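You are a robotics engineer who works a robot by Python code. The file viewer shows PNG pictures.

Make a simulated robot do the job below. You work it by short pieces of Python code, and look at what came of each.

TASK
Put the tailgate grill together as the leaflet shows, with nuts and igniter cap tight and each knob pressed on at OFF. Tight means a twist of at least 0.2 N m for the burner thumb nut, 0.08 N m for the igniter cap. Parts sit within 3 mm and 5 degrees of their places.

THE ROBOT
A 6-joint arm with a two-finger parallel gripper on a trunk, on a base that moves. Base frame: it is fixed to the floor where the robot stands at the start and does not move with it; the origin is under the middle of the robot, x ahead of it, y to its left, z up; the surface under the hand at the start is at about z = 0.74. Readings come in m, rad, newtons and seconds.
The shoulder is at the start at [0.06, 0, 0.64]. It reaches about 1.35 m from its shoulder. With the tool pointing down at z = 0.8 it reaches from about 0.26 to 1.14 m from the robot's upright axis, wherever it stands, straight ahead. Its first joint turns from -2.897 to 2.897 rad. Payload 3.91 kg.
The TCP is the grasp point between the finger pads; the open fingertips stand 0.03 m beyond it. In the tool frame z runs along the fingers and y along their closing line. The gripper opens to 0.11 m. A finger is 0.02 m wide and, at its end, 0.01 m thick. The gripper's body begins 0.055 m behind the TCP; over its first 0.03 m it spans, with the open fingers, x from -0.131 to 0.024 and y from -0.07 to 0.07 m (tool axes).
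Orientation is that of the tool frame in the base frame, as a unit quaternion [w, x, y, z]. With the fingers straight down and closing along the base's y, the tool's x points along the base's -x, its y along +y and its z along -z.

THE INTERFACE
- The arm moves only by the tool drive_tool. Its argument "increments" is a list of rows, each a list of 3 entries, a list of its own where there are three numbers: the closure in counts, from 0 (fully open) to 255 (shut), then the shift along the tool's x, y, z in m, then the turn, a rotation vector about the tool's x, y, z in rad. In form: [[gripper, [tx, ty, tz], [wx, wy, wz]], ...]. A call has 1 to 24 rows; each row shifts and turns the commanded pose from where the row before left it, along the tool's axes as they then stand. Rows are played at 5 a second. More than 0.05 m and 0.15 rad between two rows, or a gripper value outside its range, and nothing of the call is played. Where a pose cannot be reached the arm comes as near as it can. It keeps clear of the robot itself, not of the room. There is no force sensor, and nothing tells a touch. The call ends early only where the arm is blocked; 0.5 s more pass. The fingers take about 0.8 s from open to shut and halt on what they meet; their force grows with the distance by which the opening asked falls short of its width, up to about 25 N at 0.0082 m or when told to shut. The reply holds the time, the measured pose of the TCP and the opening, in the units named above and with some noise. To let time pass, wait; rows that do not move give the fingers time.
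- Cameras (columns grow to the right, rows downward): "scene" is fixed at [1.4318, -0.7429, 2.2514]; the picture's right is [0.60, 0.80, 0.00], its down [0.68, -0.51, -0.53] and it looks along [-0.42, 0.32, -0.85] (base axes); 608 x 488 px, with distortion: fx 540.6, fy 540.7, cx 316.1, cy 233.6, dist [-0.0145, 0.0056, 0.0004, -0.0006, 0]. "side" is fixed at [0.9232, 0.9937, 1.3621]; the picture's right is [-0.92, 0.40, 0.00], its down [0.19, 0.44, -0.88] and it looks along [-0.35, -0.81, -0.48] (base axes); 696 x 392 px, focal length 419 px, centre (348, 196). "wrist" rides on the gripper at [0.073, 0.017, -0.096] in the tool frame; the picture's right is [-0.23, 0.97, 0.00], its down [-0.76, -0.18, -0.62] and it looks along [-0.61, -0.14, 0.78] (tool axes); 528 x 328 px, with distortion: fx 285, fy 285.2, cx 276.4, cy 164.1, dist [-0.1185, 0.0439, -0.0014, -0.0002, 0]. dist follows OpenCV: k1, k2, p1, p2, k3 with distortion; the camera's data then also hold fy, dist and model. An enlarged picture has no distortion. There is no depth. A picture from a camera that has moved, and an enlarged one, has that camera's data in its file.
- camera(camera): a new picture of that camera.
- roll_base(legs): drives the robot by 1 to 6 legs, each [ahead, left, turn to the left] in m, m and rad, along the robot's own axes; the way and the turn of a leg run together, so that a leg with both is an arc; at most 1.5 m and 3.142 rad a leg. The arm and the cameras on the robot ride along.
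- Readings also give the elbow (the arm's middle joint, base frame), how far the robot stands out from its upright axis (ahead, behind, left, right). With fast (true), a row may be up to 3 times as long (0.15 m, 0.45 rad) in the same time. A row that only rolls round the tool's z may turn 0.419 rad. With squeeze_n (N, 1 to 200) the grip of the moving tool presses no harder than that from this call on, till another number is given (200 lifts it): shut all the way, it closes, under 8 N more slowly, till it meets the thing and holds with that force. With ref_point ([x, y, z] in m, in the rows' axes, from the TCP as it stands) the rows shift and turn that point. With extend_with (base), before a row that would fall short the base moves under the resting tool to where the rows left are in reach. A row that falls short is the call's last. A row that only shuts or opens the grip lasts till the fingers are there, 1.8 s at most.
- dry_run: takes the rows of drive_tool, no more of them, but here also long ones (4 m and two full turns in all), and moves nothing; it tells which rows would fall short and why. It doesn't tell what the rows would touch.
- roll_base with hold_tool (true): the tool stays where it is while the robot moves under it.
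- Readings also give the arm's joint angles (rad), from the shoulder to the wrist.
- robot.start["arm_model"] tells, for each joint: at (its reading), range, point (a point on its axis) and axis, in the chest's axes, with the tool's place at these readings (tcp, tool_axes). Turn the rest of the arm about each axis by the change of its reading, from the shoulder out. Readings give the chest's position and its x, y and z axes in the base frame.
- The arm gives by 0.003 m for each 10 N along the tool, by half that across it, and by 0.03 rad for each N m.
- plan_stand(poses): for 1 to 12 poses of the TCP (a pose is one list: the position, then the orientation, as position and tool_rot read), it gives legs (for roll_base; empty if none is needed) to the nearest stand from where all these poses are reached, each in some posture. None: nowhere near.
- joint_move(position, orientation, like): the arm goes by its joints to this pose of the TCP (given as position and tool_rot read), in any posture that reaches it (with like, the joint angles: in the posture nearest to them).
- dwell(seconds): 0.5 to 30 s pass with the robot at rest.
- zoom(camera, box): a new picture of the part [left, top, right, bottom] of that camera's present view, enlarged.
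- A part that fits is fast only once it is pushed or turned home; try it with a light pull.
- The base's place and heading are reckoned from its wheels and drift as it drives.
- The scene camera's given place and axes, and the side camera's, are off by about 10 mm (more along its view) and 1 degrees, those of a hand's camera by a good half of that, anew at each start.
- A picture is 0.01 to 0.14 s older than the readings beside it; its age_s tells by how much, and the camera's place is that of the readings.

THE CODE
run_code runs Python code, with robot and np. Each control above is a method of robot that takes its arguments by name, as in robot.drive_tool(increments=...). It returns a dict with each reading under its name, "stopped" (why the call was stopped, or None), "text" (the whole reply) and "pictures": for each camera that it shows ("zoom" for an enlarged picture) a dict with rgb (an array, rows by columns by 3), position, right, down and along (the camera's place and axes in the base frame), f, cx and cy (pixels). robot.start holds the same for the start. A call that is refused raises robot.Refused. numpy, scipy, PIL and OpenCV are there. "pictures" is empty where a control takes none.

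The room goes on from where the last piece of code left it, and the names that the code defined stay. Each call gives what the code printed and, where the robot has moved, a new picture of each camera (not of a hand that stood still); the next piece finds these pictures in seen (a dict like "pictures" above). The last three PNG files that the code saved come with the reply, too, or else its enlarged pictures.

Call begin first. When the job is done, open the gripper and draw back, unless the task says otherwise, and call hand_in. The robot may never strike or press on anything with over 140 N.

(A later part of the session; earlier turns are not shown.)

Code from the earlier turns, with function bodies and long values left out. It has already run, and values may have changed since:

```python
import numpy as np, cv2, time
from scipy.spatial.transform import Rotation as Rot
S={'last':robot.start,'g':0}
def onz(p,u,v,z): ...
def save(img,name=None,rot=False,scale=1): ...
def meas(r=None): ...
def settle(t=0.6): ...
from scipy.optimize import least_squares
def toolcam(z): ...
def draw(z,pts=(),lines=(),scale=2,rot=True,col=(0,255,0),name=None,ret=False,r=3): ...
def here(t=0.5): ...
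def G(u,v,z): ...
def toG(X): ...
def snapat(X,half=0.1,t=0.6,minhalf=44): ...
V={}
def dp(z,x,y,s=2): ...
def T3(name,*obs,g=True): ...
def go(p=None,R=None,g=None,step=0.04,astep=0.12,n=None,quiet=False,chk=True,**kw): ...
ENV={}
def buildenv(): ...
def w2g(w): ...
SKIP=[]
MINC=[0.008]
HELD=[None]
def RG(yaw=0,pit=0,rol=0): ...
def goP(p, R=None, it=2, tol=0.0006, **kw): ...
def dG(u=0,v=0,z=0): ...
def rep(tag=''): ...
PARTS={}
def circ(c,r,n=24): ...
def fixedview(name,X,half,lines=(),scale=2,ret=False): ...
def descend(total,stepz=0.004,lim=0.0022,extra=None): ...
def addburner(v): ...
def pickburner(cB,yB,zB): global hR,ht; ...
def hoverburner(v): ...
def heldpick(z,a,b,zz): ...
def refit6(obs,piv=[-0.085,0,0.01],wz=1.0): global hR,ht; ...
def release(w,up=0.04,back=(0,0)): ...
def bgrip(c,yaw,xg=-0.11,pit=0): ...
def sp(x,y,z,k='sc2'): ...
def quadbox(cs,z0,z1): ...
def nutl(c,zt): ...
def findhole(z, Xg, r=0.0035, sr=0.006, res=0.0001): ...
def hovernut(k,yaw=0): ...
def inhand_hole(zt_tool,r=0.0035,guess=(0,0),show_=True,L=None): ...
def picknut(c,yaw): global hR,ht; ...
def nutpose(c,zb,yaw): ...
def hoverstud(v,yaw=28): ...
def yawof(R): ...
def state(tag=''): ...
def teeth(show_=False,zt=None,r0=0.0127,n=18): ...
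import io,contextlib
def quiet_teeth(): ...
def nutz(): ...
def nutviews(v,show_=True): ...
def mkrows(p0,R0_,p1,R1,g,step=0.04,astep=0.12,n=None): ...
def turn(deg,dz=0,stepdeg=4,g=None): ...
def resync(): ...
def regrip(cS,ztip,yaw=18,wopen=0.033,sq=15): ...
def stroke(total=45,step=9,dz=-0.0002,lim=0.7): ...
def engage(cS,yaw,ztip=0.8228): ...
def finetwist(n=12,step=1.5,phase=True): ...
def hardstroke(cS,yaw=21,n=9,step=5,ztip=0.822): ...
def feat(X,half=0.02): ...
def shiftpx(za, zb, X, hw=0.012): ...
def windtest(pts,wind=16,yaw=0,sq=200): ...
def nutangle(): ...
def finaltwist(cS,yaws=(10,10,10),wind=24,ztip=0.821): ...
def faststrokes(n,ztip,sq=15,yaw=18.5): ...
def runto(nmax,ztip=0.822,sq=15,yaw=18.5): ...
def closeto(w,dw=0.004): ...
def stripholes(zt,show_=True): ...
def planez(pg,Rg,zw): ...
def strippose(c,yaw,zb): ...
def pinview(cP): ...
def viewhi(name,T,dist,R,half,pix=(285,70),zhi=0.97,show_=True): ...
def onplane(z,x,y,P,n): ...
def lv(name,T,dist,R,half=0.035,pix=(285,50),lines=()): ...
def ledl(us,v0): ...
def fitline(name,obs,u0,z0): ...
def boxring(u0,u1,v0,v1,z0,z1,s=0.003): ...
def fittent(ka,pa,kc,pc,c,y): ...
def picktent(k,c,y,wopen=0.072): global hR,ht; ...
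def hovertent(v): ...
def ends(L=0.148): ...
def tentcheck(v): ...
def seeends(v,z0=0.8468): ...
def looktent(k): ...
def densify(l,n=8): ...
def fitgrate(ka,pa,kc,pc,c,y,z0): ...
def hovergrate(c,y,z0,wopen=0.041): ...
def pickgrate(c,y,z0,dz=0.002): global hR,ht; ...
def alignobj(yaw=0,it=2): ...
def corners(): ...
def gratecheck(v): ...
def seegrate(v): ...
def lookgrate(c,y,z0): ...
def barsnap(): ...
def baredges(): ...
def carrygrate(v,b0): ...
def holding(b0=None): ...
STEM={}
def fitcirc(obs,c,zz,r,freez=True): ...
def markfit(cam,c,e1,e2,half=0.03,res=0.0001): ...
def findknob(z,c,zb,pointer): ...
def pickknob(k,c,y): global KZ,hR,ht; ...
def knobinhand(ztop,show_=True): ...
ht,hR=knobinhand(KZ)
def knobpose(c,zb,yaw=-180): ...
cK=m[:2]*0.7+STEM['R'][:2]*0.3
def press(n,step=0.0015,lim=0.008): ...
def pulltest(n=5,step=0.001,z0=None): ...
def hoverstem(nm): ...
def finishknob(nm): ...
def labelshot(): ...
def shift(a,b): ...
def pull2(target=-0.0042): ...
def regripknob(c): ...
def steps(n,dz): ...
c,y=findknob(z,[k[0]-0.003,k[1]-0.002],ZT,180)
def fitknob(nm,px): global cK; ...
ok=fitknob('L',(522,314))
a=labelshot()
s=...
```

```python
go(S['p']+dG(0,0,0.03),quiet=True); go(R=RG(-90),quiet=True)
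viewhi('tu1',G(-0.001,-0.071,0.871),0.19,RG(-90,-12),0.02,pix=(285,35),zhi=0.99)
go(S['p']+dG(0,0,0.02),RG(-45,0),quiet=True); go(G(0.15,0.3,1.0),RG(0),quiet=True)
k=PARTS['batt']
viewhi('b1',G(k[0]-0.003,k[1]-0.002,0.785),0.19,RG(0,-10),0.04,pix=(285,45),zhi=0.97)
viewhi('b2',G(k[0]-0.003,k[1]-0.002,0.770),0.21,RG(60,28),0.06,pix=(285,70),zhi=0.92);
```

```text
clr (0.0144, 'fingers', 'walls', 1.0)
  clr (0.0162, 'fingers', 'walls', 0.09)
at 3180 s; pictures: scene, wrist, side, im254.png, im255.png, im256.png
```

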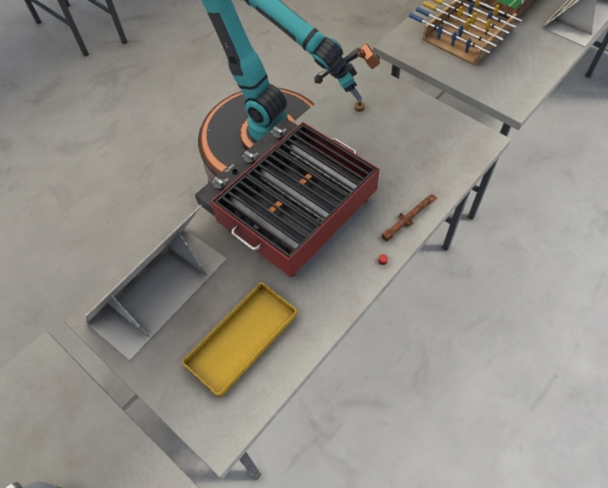

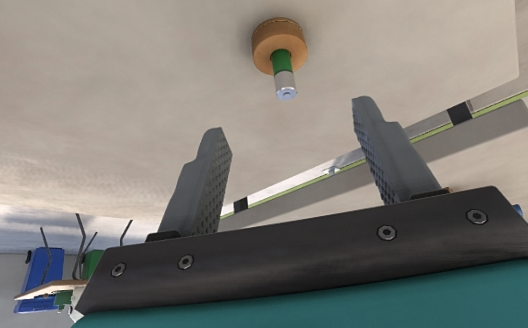

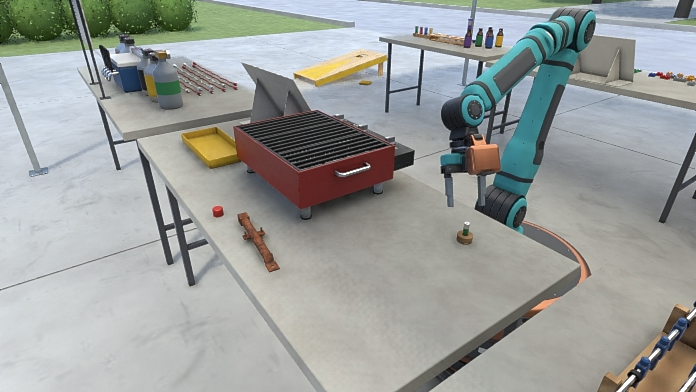

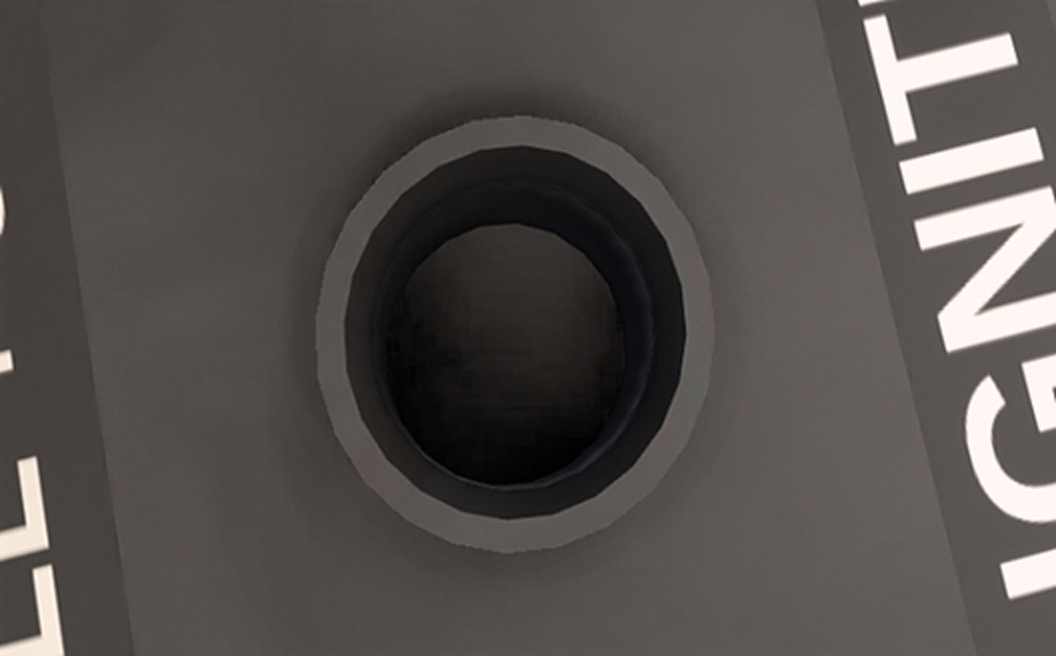

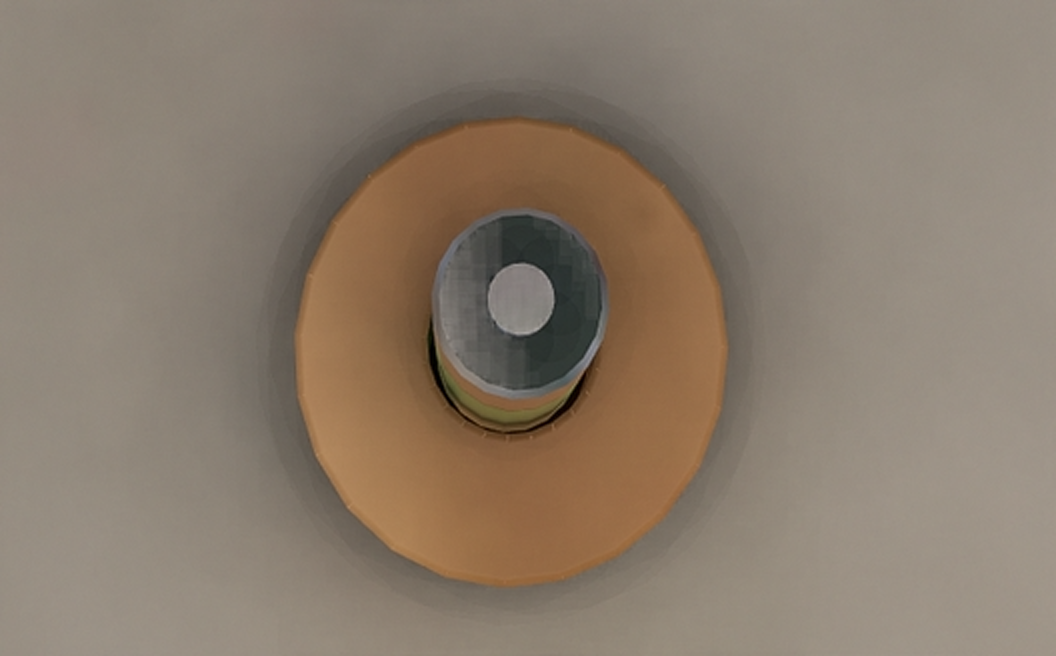

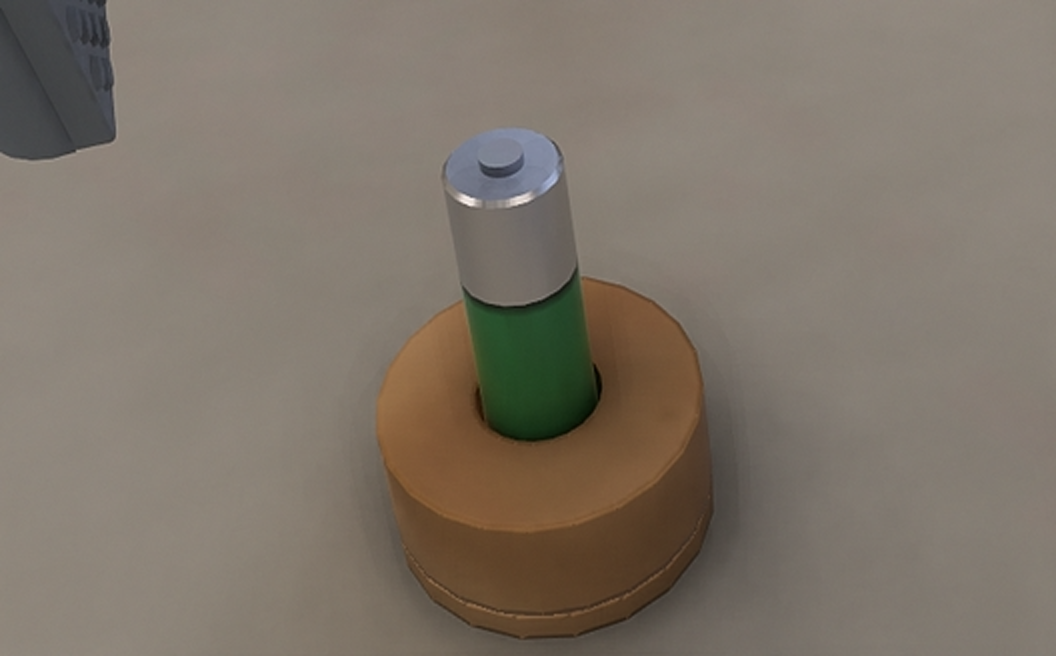

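```python
B=toG(T3('nub',('b1',521,299),('b2',500,154)))
xb=fitcirc([('b1',433,303),('b1',609,303),('b1',522,208),('b1',521,400),('b1',460,235),('b1',585,368),('b2',442,178),('b2',564,160),('b2',500,207),('b2',507,127)],B[:2],B[2]-0.002,0.007)
xh=fitcirc([('b1',296,345),('b1',727,350),('b1',515,118),('b1',510,587),('b2',377,420),('b2',703,380),('b2',530,531),('b2',650,300),('b2',680,455)],B[:2],0.762,0.02)
xt=fitcirc([('tu1',316,335),('tu1',714,330),('tu1',520,115),('tu1',510,552),('tu1',380,175),('tu1',655,480)],[-0.001,-0.071],0.8715,0.0105,freez=False)
xi=fitcirc([('tu1',345,335),('tu1',686,330),('tu1',520,146),('tu1',510,520)],[-0.001,-0.071],0.8715,0.009,freez=False)
for zz in (0.86,0.85):
    xm=fitcirc([('tu1',372,340),('tu1',655,335),('tu1',520,181),('tu1',510,491)],[-0.001,-0.071],zz,0.008,freez=False)
# bottom: triangulate from the oblique view
for zz in (0.825,0.83,0.835):
    a=fitcirc([('tu1',387,350),('tu1',626,350),('tu1',510,223),('tu1',505,484)],[-0.001,-0.071],zz,0.008,freez=False)
    P=toG(onz(*dp(V['stT'],287,572-328,s=1),zz)); print('   far edge',P,np.linalg.norm(P[:2]-a[:2]))
```

```text
nub [0.0618 0.5198 0.7933] res mm [0.1 0.1]
circle [0.0618 0.5198 0.7917 0.007 ] [-0.1  -0.05  0.01 -0.01 -0.05 -0.1   0.06 -0.    0.13  0.12  0.  ]
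circle [0.0618 0.5198 0.7571 0.02  ] [-0.07 -0.02  0.05 -0.14  0.13 -0.06  0.11  0.06 -0.06 -0.  ]
circle [-0.0008 -0.0712  0.8715  0.0105] [-0.03  0.05  0.01  0.09 -0.01 -0.12  0.  ]
circle [-0.0008 -0.0711  0.8715  0.009 ] [-0.01 -0.01  0.01  0.01  0.  ]
circle [-0.0009 -0.0713  0.86    0.0079] [-0. -0.  0.  0.  0.]
circle [-0.0011 -0.0716  0.85    0.0083] [-0. -0.  0.  0.  0.]
circle [-0.001  -0.0714  0.825   0.0078] [ 0.02  0.02 -0.02 -0.02  0.  ]
   far edge [ 0.0081 -0.0734  0.825 ] 0.009339617121322202
circle [-0.0009 -0.0712  0.83    0.0077] [ 0.02  0.02 -0.02 -0.02  0.  ]
   far edge [ 0.0068 -0.0732  0.83  ] 0.007911031158781435
circle [-0.0008 -0.0711  0.835   0.0075] [ 0.02  0.02 -0.02 -0.02  0.  ]
   far edge [ 0.0054 -0.0729  0.835 ] 0.006492598598861259
at 3180 s; pictures: none, as the robot has not moved
```

```python
ENV['batt']=np.array([[0.0618+r*np.cos(t),0.5198+r*np.sin(t),zz] for t in np.linspace(0,6.28,40) for r in (0.01,0.015,0.02) for zz in (0.745,0.75,0.757)]); buildenv()
cB=np.array([0.0618,0.5198]); R=RG(0); p=G(cB[0],cB[1],0.7850)-R@np.array([0,0.0003,0.03])
go(p+dG(0,0,0.08),R,g=w2g(0.028),quiet=True); goP(p+dG(0,0,0.02),step=0.02,it=2)
z=snapat(G(cB[0],cB[1],0.79),0.02); draw(z,lines=[[G(*x) for x in circ([cB[0],cB[1],0.7917],0.007)],[G(*x) for x in circ([cB[0],cB[1],0.7933],0.0026)]])
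goP(p,step=0.005,it=3); closeto(0.018,dw=0.0035); go(g=255,quiet=True,chk=False,squeeze_n=15); settle(0.8); pg,Rg=rep('gripped')
BZ=(Rg.T@(G(cB[0],cB[1],0.7917)-pg))[2]
go(S['p']+dG(0,0,0.018),step=0.002,quiet=True,chk=False); go(S['p']+dG(0,0,0.03),step=0.01,quiet=True,chk=False); settle()
p,R=meas(); z=snapat(p+R@np.array([0,0,0.045]),0.045,t=0); V['bh']=toolcam(z)
BL=[circ([0,0,0],0.007),circ([0,0,-0.0016],0.0026),circ([0,0,0.0485],0.007)]
draw(V['bh'],lines=[[x+[0,0.0003,BZ] for x in l] for l in BL]); print(BZ)
fixedview('side',toG(p)+[0,0,-0.05],60)
```

```text
at G [0.062  0.519  0.8351] err mm [ 0.2 -0.5  0.1] rot [ 0.13  0.21 -0.06]
at G [0.0618 0.5195 0.8147] err mm [-0.   0.  -0.3] rot [ 0.13  0.23 -0.06]
gripped G [0.0618 0.5192 0.815 ] lag mm [0.2 1.1 0. ] rot [ 0.06  0.43 -0.06] w 0.013
0.02325984964774795
at 3196 s; pictures: scene, wrist, side, im257.png, im258.png, im259.png
```

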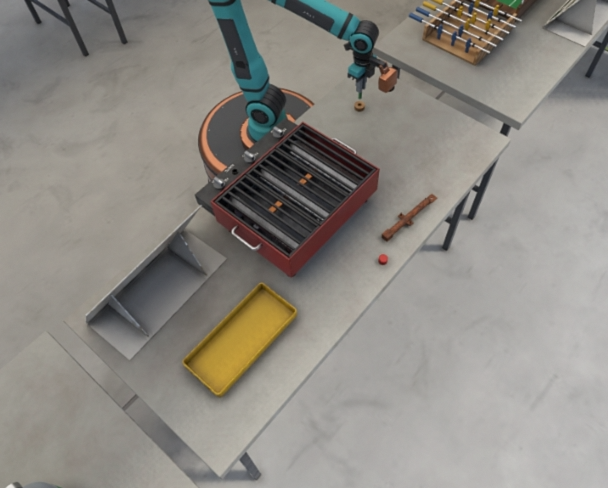

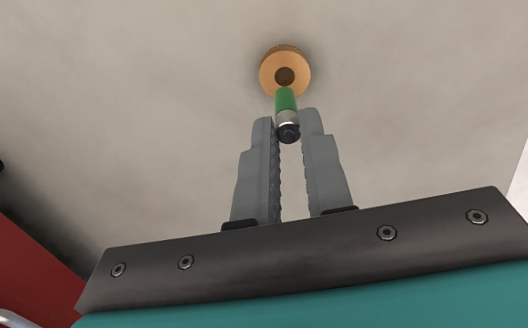

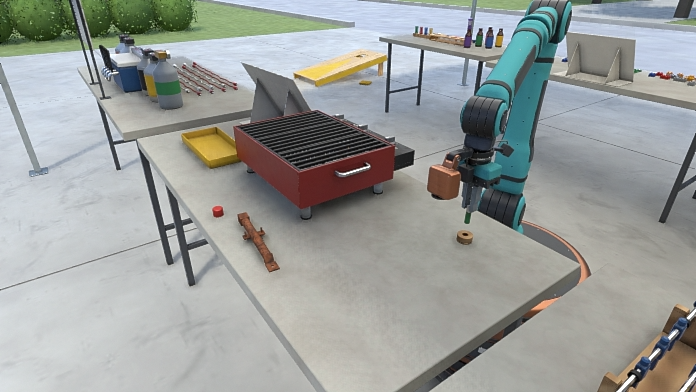

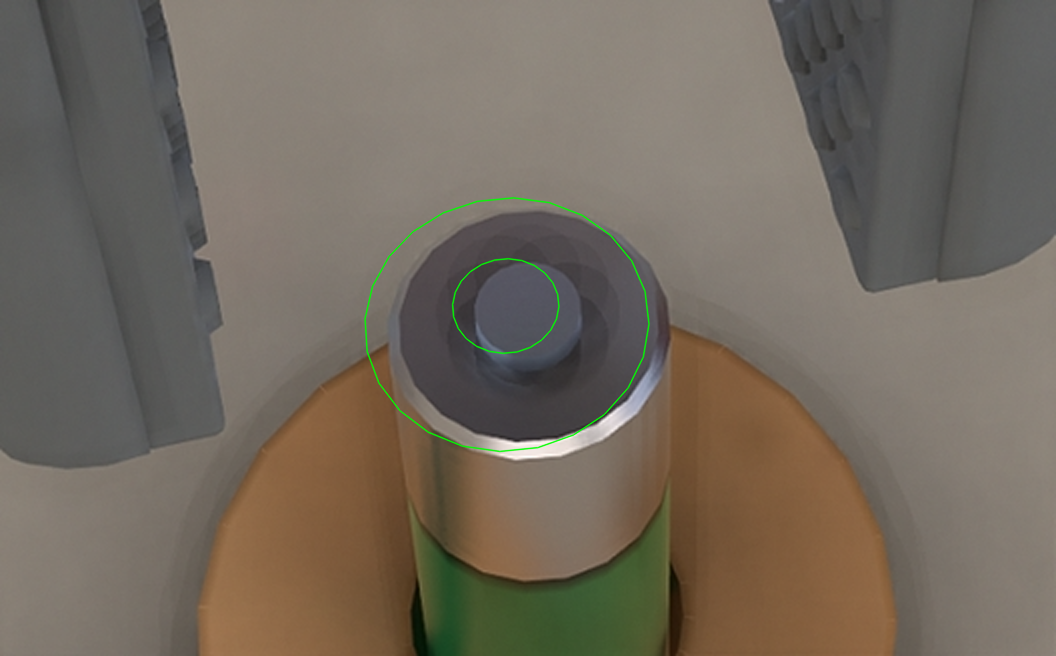

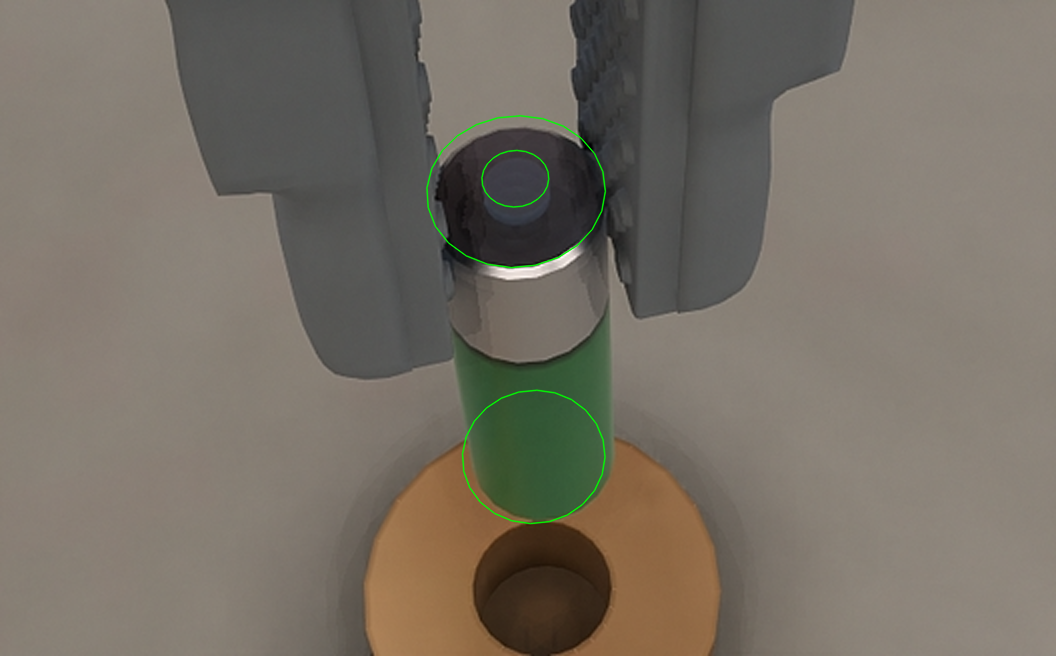

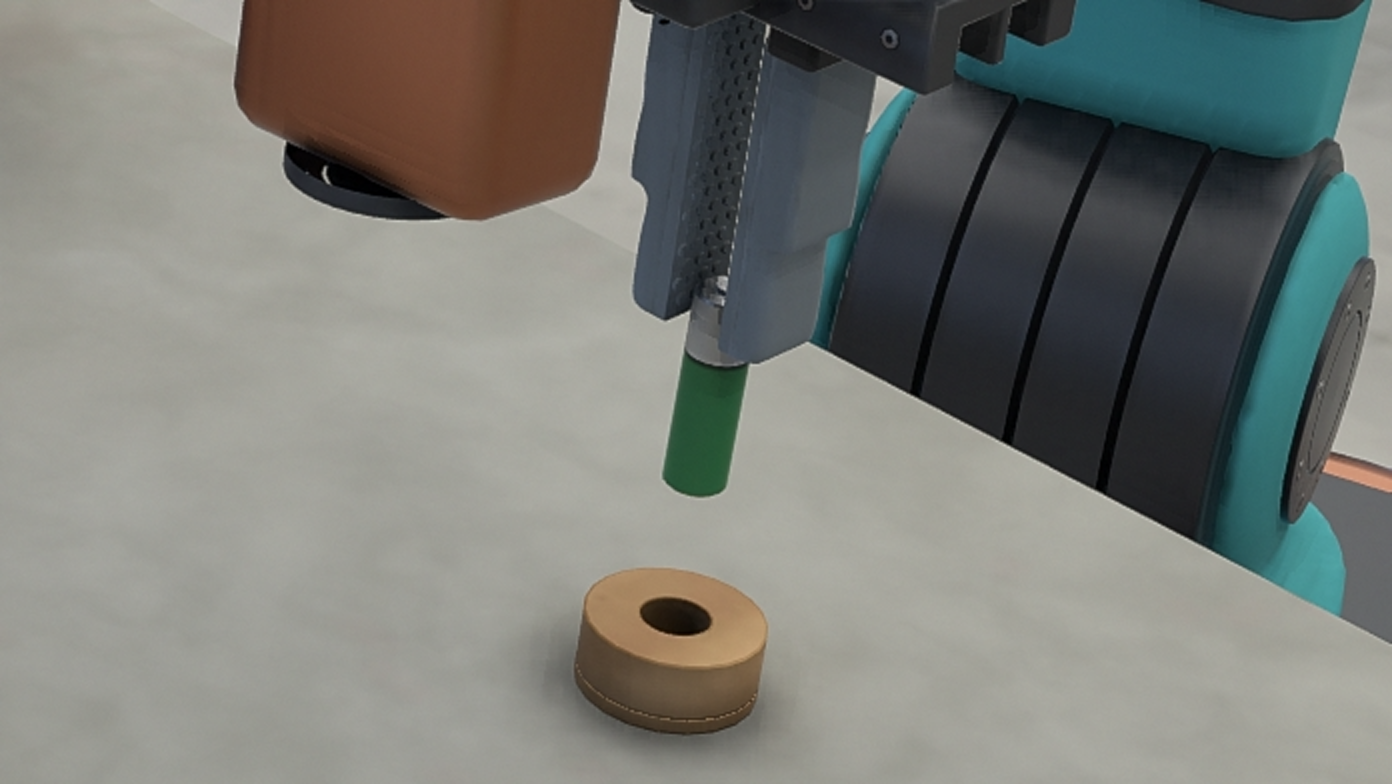

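```python
ht=np.array([0.0003,-0.0004,BZ+0.0485]); hR=np.diag([1.,-1,-1])
HELD[0]=ht+np.array([[0.007*np.cos(t),0.007*np.sin(t),-zz] for t in np.linspace(0,6.28,16) for zz in (0,0.02,0.04)])
cT=np.array([-0.0009,-0.0712])
go([S['p'][0],S['p'][1],1.01],step=0.025,quiet=True); go(G(0.12,0.25,1.01),step=0.03,quiet=True)
p,R=nutpose(cT,0.935,0); go(p,R,step=0.03,quiet=True)
SKIP[:]=[('held','stems'),('fingers','stems')]; MINC[0]=0.003
goP(*nutpose(cT,0.8715+0.022,0),step=0.015,it=2)
z=snapat(G(cT[0],cT[1],0.88),0.03); V['st']=z; p,R=meas()
draw(z,lines=[[G(*x) for x in circ([cT[0],cT[1],0.8715],r)] for r in (0.009,0.0105)]+[circ(p+R@ht,0.007)])
```

```text
at G [-0.0006 -0.0714  0.9657] err mm [-0.  -0.6  0.5] rot [ 0.2   0.35 -0.13]
at 3208 s; pictures: scene, wrist, side, im260.png
```

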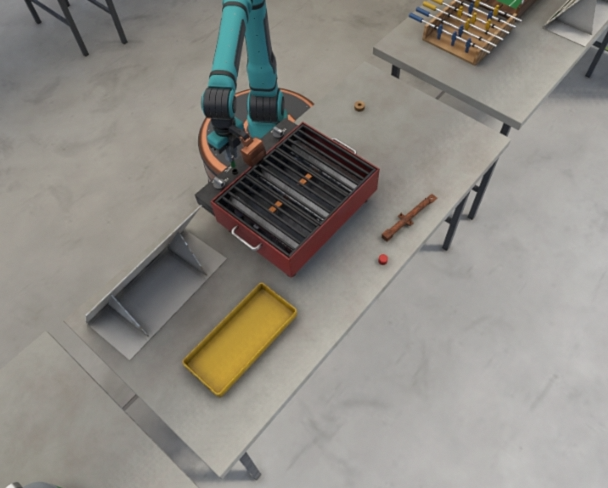

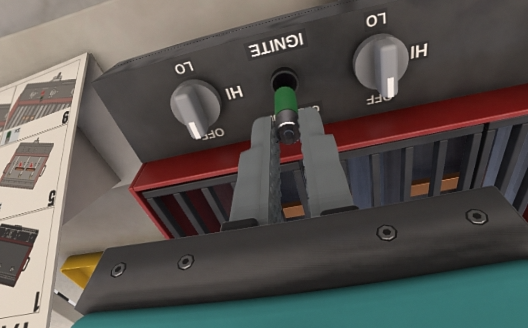

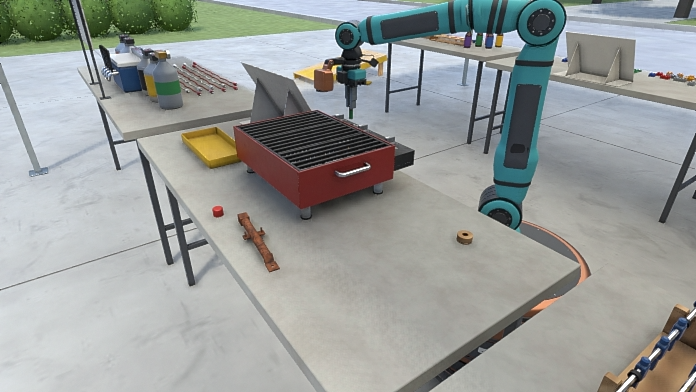

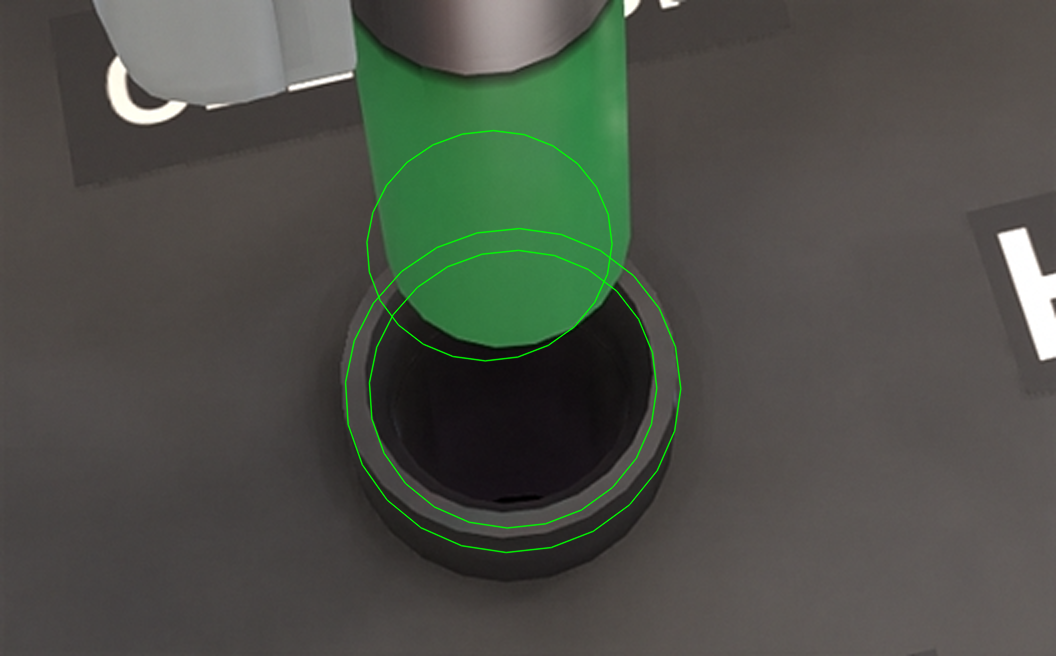

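```python
tcm=toolcam(V['st'])
def onzt(cam,x,y,zz):
    _,u,v=dp(cam,x,y); return onz(cam,u,v,zz)
def circt(cam,pts,zz,r=None):
    P=np.array([onzt(cam,x,y,zz) for x,y in pts])[:,:2]
    s=least_squares(lambda x:np.append((np.linalg.norm(P-x[:2],axis=1)-x[2])*1000,0 if r is None else (x[2]-r)*3000),[0,0,0.008],x_scale=0.001); print('circ',(s.x*1000).round(2),s.fun.round(2)); return s.x
p,R=meas(); ztube=(R.T@(G(cT[0],cT[1],0.8715)-p))[2]
b=circt(tcm,[(630,235),(505,347),(390,270),(420,318),(590,315)],ht[2],0.007)
t=circt(tcm,[(342,372),(676,372),(508,537),(390,490),(630,490)],ztube,0.0105)
p0=circt(V['bh'],[(612,470),(540,520),(474,470),(490,500),(590,500)],ht[2],0.007)
save(snapat(p+R@np.array([0,0,0.045]),0.045,t=0),rot=True,scale=2)
```

```text
circ [-0.13 -0.45  7.01] [ 0.06 -0.05 -0.01  0.09 -0.02  0.02]
circ [-1.09 -0.3  10.5 ] [ 0.05 -0.08 -0.05 -0.06  0.13 -0.  ]
circ [-0.13 -0.66  7.  ] [ 0.09  0.04 -0.07  0.07 -0.14  0.  ]
at 3208 s; pictures: im261.png
```

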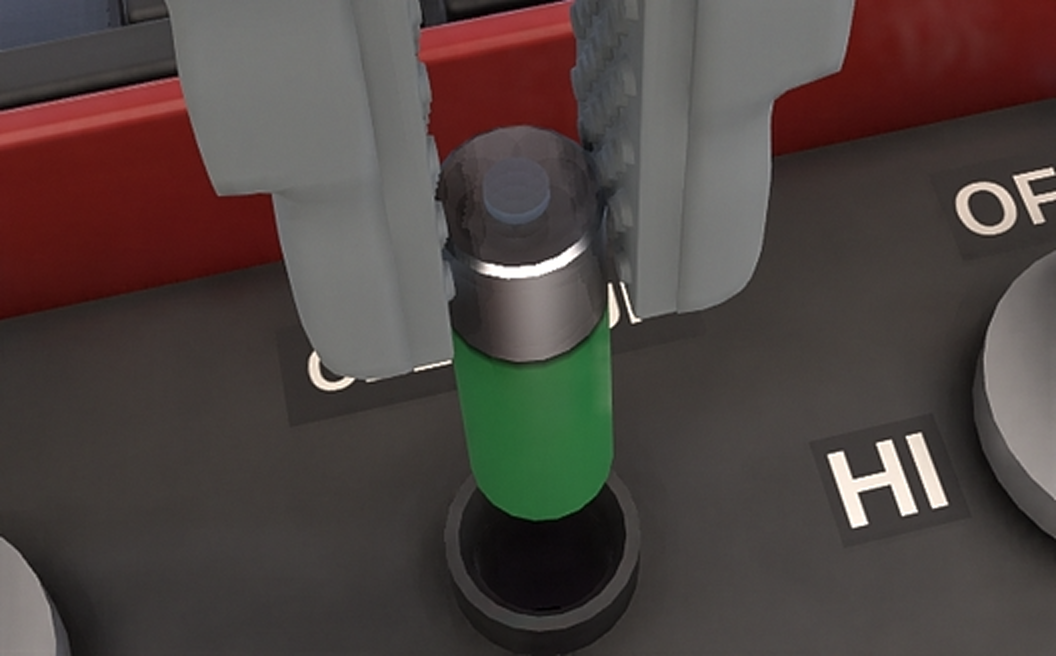

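```python
ht=np.array([-0.0001,-0.0005,ht[2]])
go(S['p']+dG(0.0008,0.0001,-0.017),step=0.005,quiet=True,chk=False); state()
ok=descend(0.02,0.0025,lim=0.003)
p,R=meas(); save(snapat(p+R@np.array([0,0,0.04]),0.045,t=0),rot=True,scale=2)
```

```text
yaw -0.1 tip [-0.0011 -0.07    0.9183] lag [-1.   1.3 -1. ] rot [ 0.2   0.28 -0.13] w 0.013 j7 -0.96
  obj [-0.001  -0.0693  0.8732] lag [-0.8  2.3 -1.9] rot [ 0.2   0.28 -0.16]
  obj [-0.0012 -0.0705  0.8711] lag [-0.9  1.2 -1.4] rot [ 0.22  0.3  -0.15]
  obj [-0.0009 -0.0709  0.8681] lag [-0.6  0.7 -2. ] rot [ 0.24  0.28 -0.15]
  obj [-0.0009 -0.0696  0.8648] lag [-0.7  2.2 -2.7] rot [ 0.14  0.2  -0.12]
  obj [-0.0011 -0.0713  0.8636] lag [-0.9  0.3 -1.4] rot [ 0.24  0.28 -0.1 ]
  obj [-0.0008 -0.0705  0.861 ] lag [-0.6  1.3 -1.5] rot [ 0.09  0.23 -0.12]
  obj [-0.0008 -0.0703  0.8584] lag [-0.5  1.4 -1.7] rot [ 0.19  0.3  -0.11]
  obj [-0.0008 -0.0703  0.8556] lag [-0.6  1.5 -2. ] rot [ 0.1   0.23 -0.14]
at 3220 s; pictures: scene, wrist, side, im262.png
```

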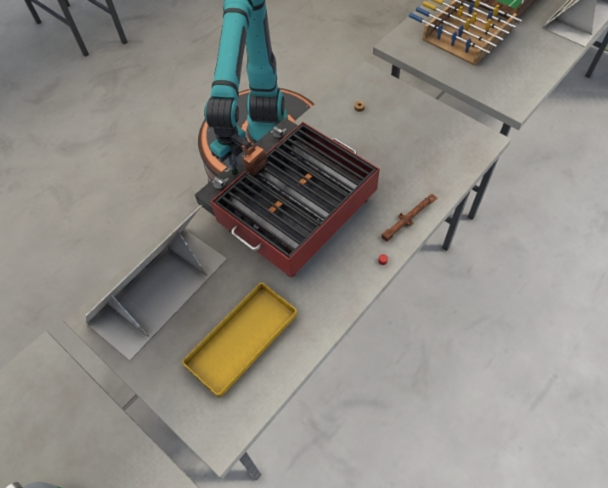

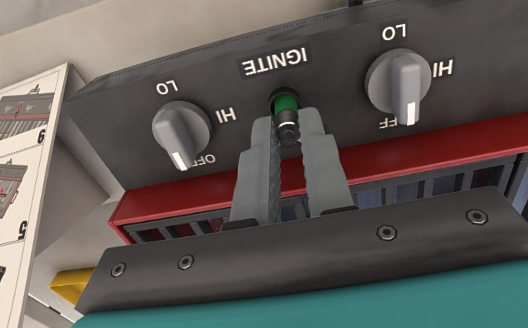

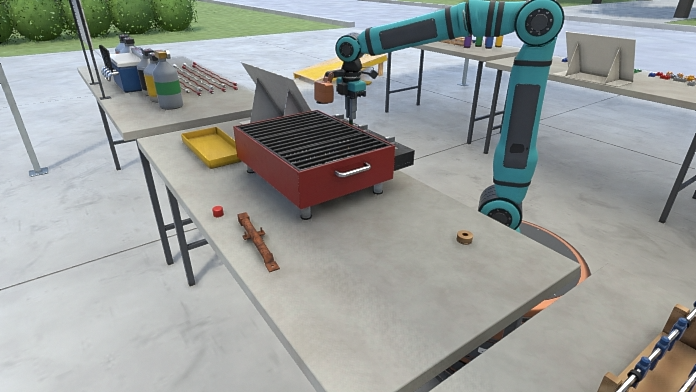

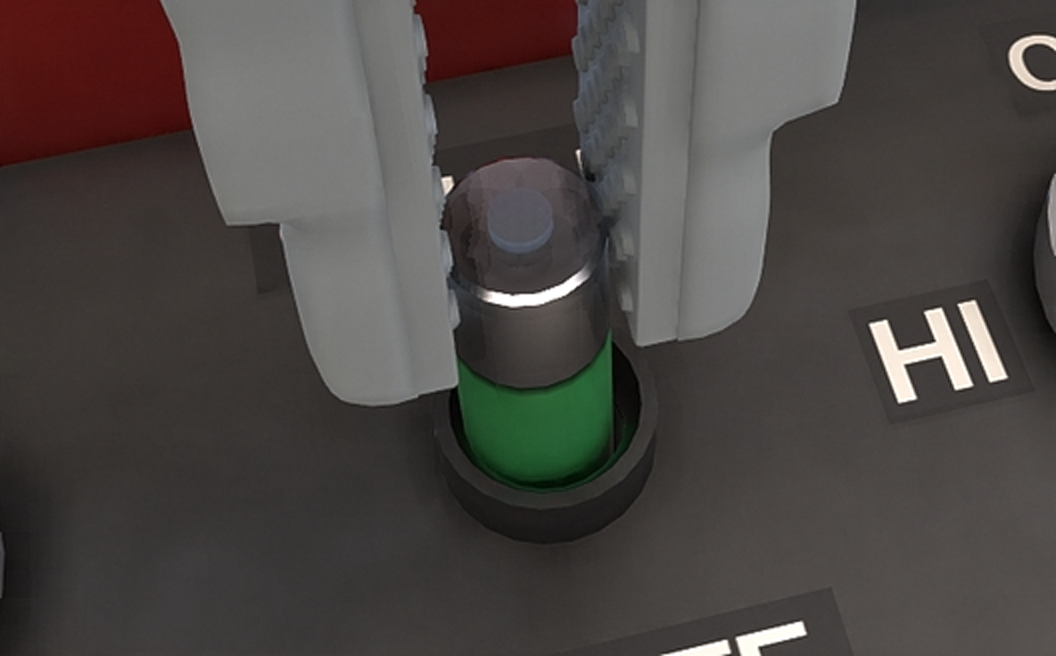

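```python
print(state())
```

```text
 yaw -0.1 tip [-0.0008 -0.0699  0.8973] lag [-0.6  1.5 -2. ] rot [ 0.04  0.24 -0.14] w 0.013 j7 -0.96
(array([ 0.37  , -0.2892,  0.9273]), array([[-0.9691, -0.2466, -0.0046],
       [-0.2466,  0.9691, -0.0003],
       [ 0.0046,  0.0008, -1.    ]]), array([-0.0006,  0.0015, -0.002 ]), array([ 0.0394,  0.2426, -0.1409]))
at 3220 s; pictures: scene, wrist, side
```

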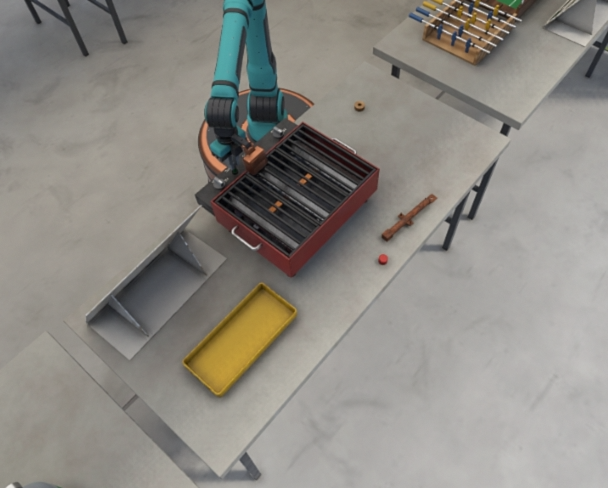

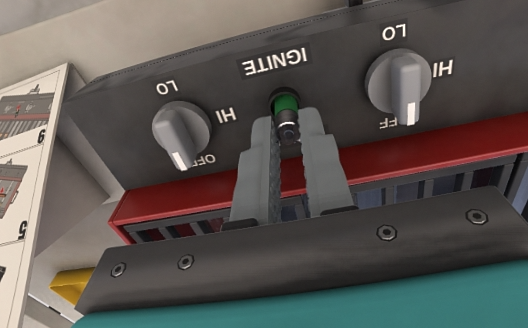

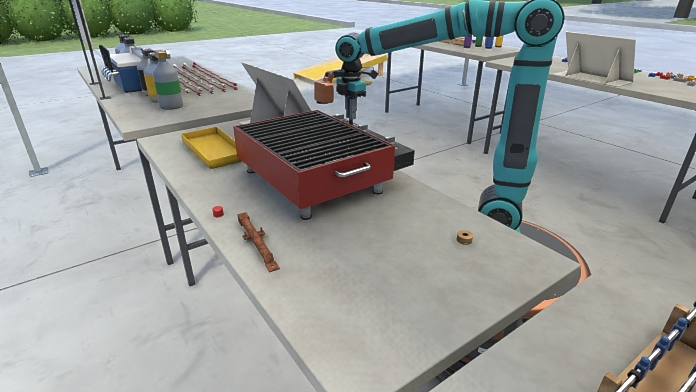

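```python
ok=descend(0.020,0.0025,lim=0.003); print(ok)
z=snapat(G(cT[0],cT[1],0.875),0.025); save(z,rot=True,scale=2)
```

```text
obj [-0.0003 -0.07    0.8534] lag [ 0.   1.6 -1.6] rot [ 0.26  0.31 -0.1 ]
  obj [-0.0008 -0.0711  0.8502] lag [-0.6  0.5 -2.4] rot [ 0.25  0.31 -0.14]
  obj [ 0.0002 -0.0705  0.8486] lag [ 0.5  1.1 -1.4] rot [ 0.24  0.3  -0.16]
  obj [-0.001  -0.0706  0.8459] lag [-0.9  1.3 -1.6] rot [ 0.    0.17 -0.1 ]
  obj [ 0.0005 -0.0708  0.8429] lag [ 0.8  0.8 -2.1] rot [ 0.22  0.3  -0.11]
  obj [-0.0006 -0.0708  0.8406] lag [-0.4  0.9 -2. ] rot [ 0.2   0.25 -0.14]
  obj [-0.0008 -0.07    0.8388] lag [-0.5  1.6 -1.2] rot [ 0.2   0.36 -0.16]
  obj [-0.0002 -0.0705  0.8359] lag [ 0.1  1.  -1.6] rot [ 0.27  0.3  -0.11]
True
at 3232 s; pictures: scene, wrist, side, im263.png
```

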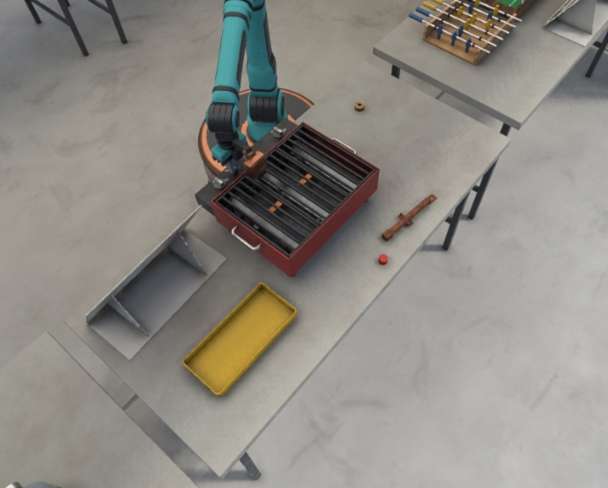

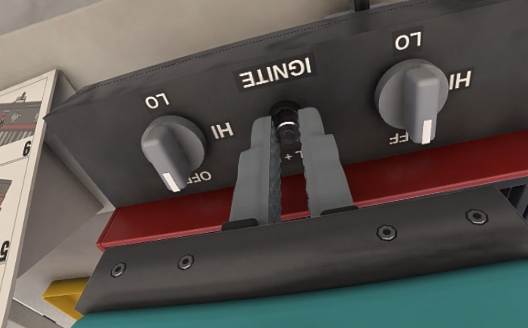

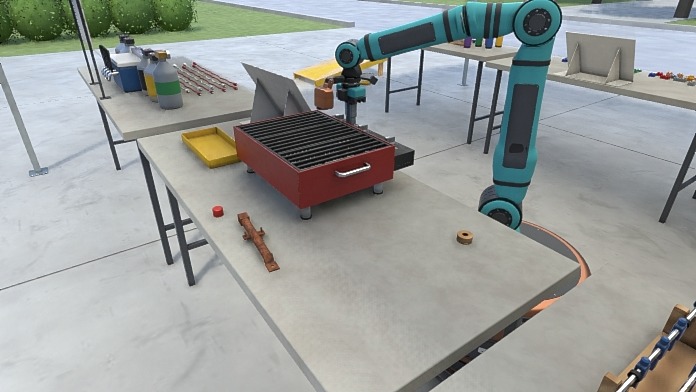

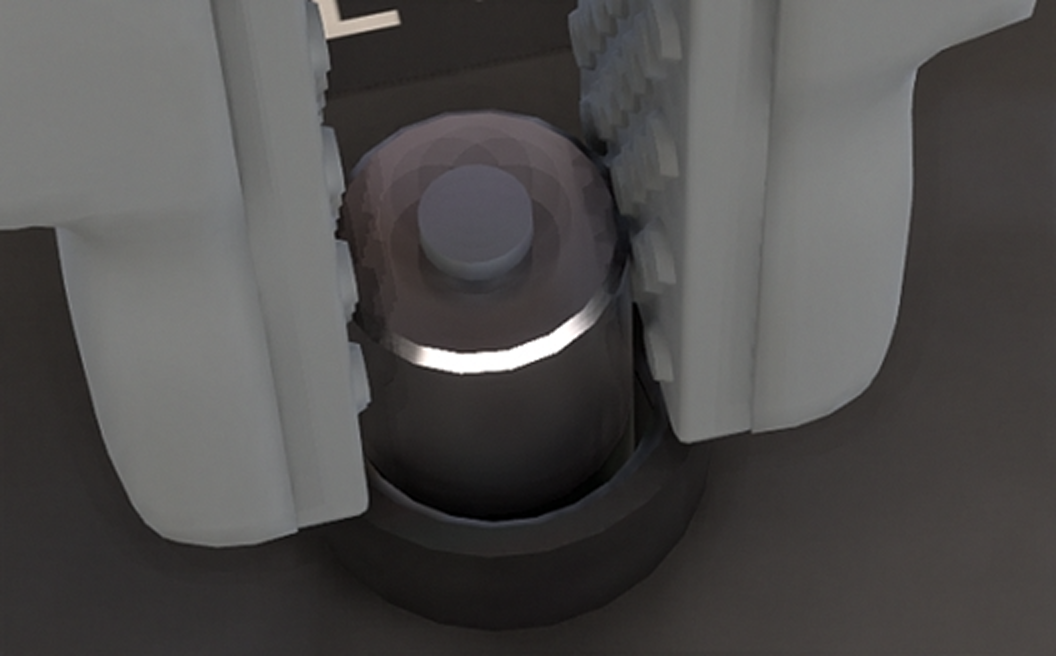

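```python
ok=descend(0.005,0.0013,lim=0.002); print(ok)
z=snapat(G(cT[0],cT[1],0.875),0.025); save(z,rot=True,scale=2)
```

```text
obj [-0.0004 -0.0705  0.8353] lag [-0.3  1.3 -1. ] rot [ 0.12  0.19 -0.07]
  obj [-0.0006 -0.0705  0.8344] lag [-0.4  1.4 -0.8] rot [-0.01  0.23 -0.17]
  obj [-0.0012 -0.0711  0.8325] lag [-0.9  0.6 -1.4] rot [ 0.19  0.33 -0.17]
  obj [-0.0011 -0.0703  0.8314] lag [-1.   1.4 -1.3] rot [ 0.17  0.17 -0.14]
True
at 3237 s; pictures: scene, wrist, side, im264.png
```

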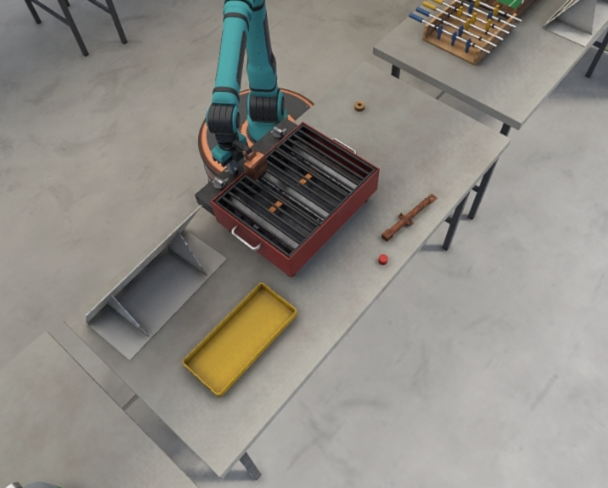

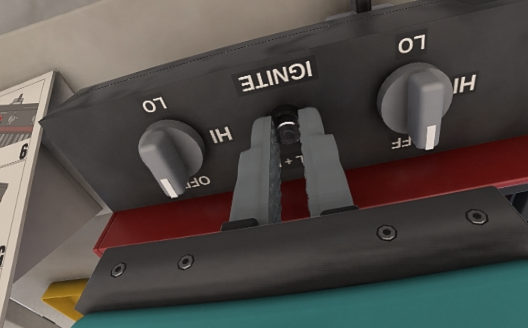

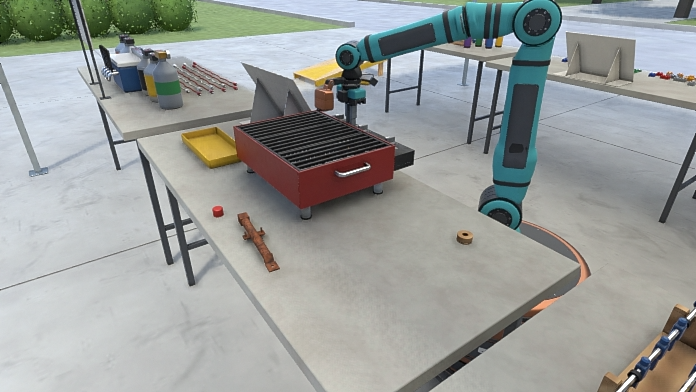

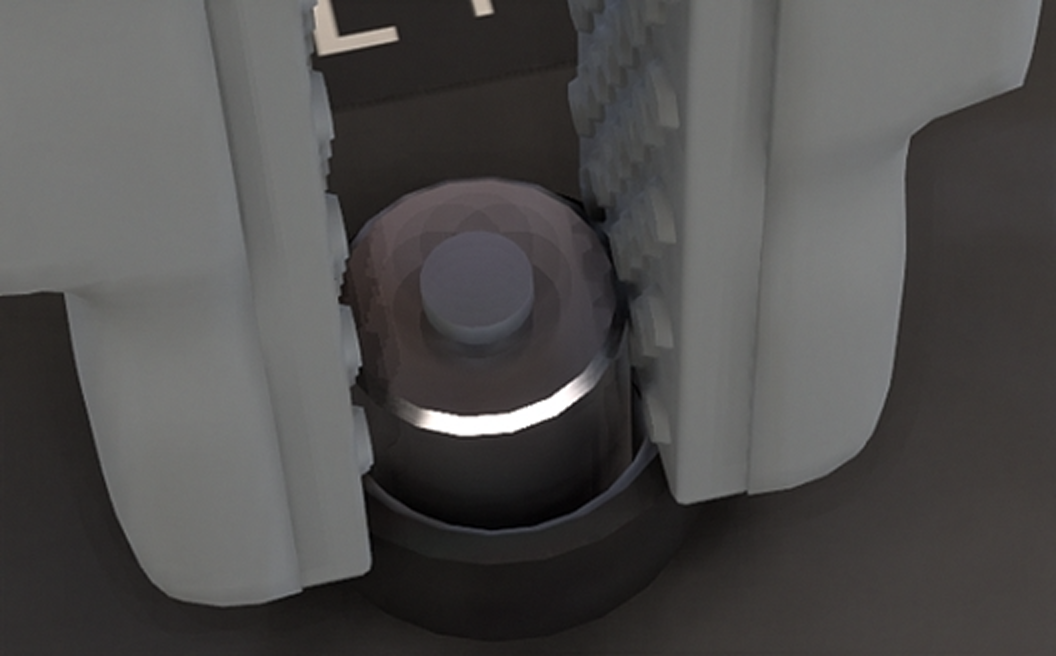

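```python
descend(0.001,0.001,lim=0.002)
go(g=w2g(0.026),chk=False,quiet=True,squeeze_n=200); settle(0.8); HELD[0]=None
print(S['last']['gripper_width'])
z=snapat(G(cT[0],cT[1],0.875),0.025); save(z,rot=True,scale=2)
go(S['p']+dG(0,0,0.03),step=0.012,quiet=True,chk=False)
V['bat_in1']=snapat(G(cT[0],cT[1],0.872),0.022); save(V['bat_in1'],rot=True,scale=2)
```

```text
obj [-0.0007 -0.0701  0.8311] lag [-0.5  1.7 -0.6] rot [ 0.1   0.29 -0.14]
0.0259
at 3243 s; pictures: scene, wrist, side, im265.png, im266.png
```

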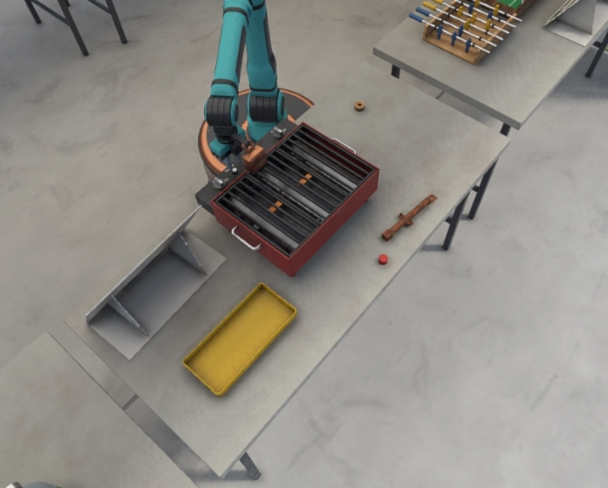

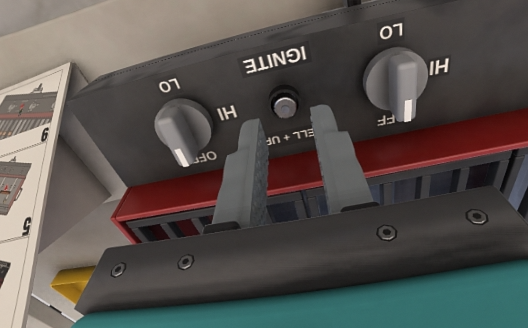

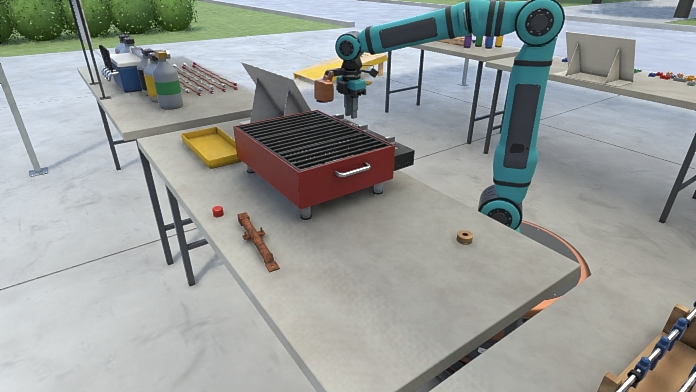

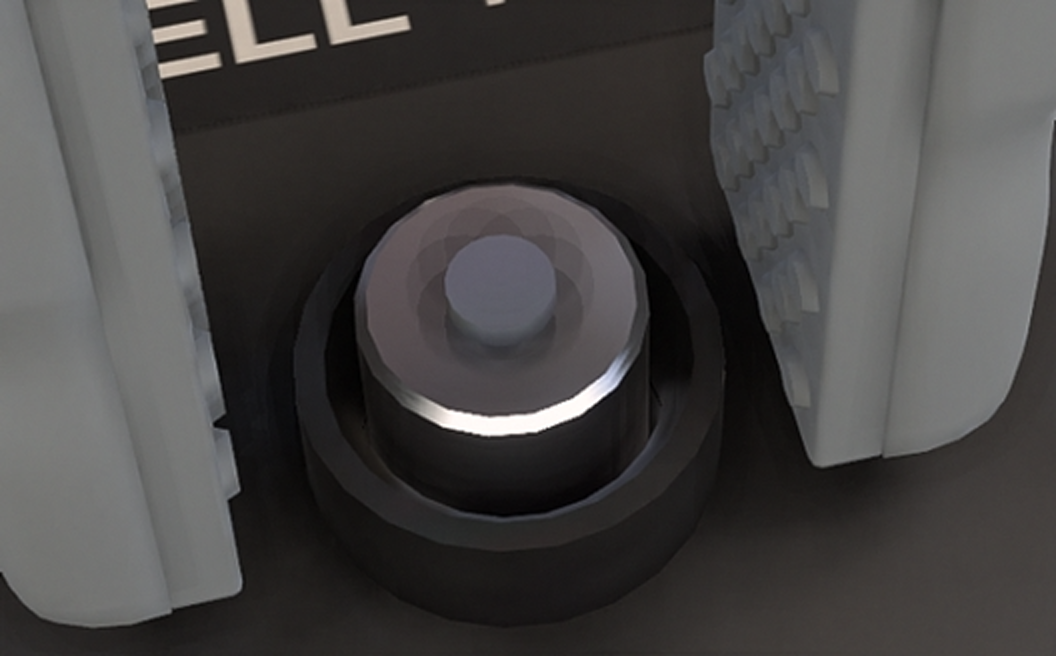

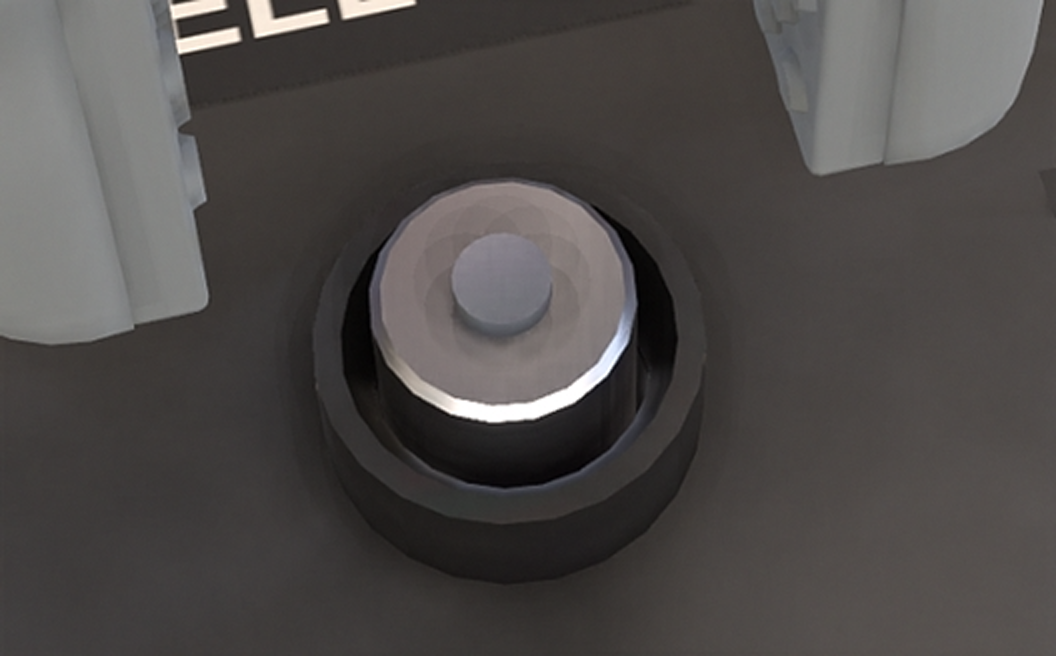

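```python
print(ENV.keys() if hasattr(ENV,'keys') else ENV)
SKIP.clear()
go([S['p'][0],S['p'][1],1.01],quiet=True,chk=False)
resync()
MINC[0]=0.008
T=G(0.534,0.028,0.76)
go(G(0.50,0.028,1.01),RG(0),g=w2g(0.06),quiet=True)
z=viewhi('cap1',T,0.24,RG(0),0.035,zhi=1.0)
print(toG(S['p']))
```

```text
dict_keys(['table', 'walls', 'ledges', 'floor', 'panel', 'stems', 'handles', 'studs', 'leaflet', 'yellow', 'table2', 'burner14', 'burner0', 'burner-14', 'batt', 'rusty', 'nut14', 'nut0', 'nut-14', 'cap', 'stripR', 'stripL', 'tentR', 'tentM', 'tentL', 'grateR', 'grateM', 'grateL', 'knobR', 'knobM', 'knobL'])
resync [-0.5  1.2 -1.5] [-0.    0.27 -0.18] spread [-0.7 -0.3  0.3] [-0.19 -0.13  0.04]
[0.5331 0.0272 0.8806]
at 3253 s; pictures: scene, wrist, side, im267.png
```

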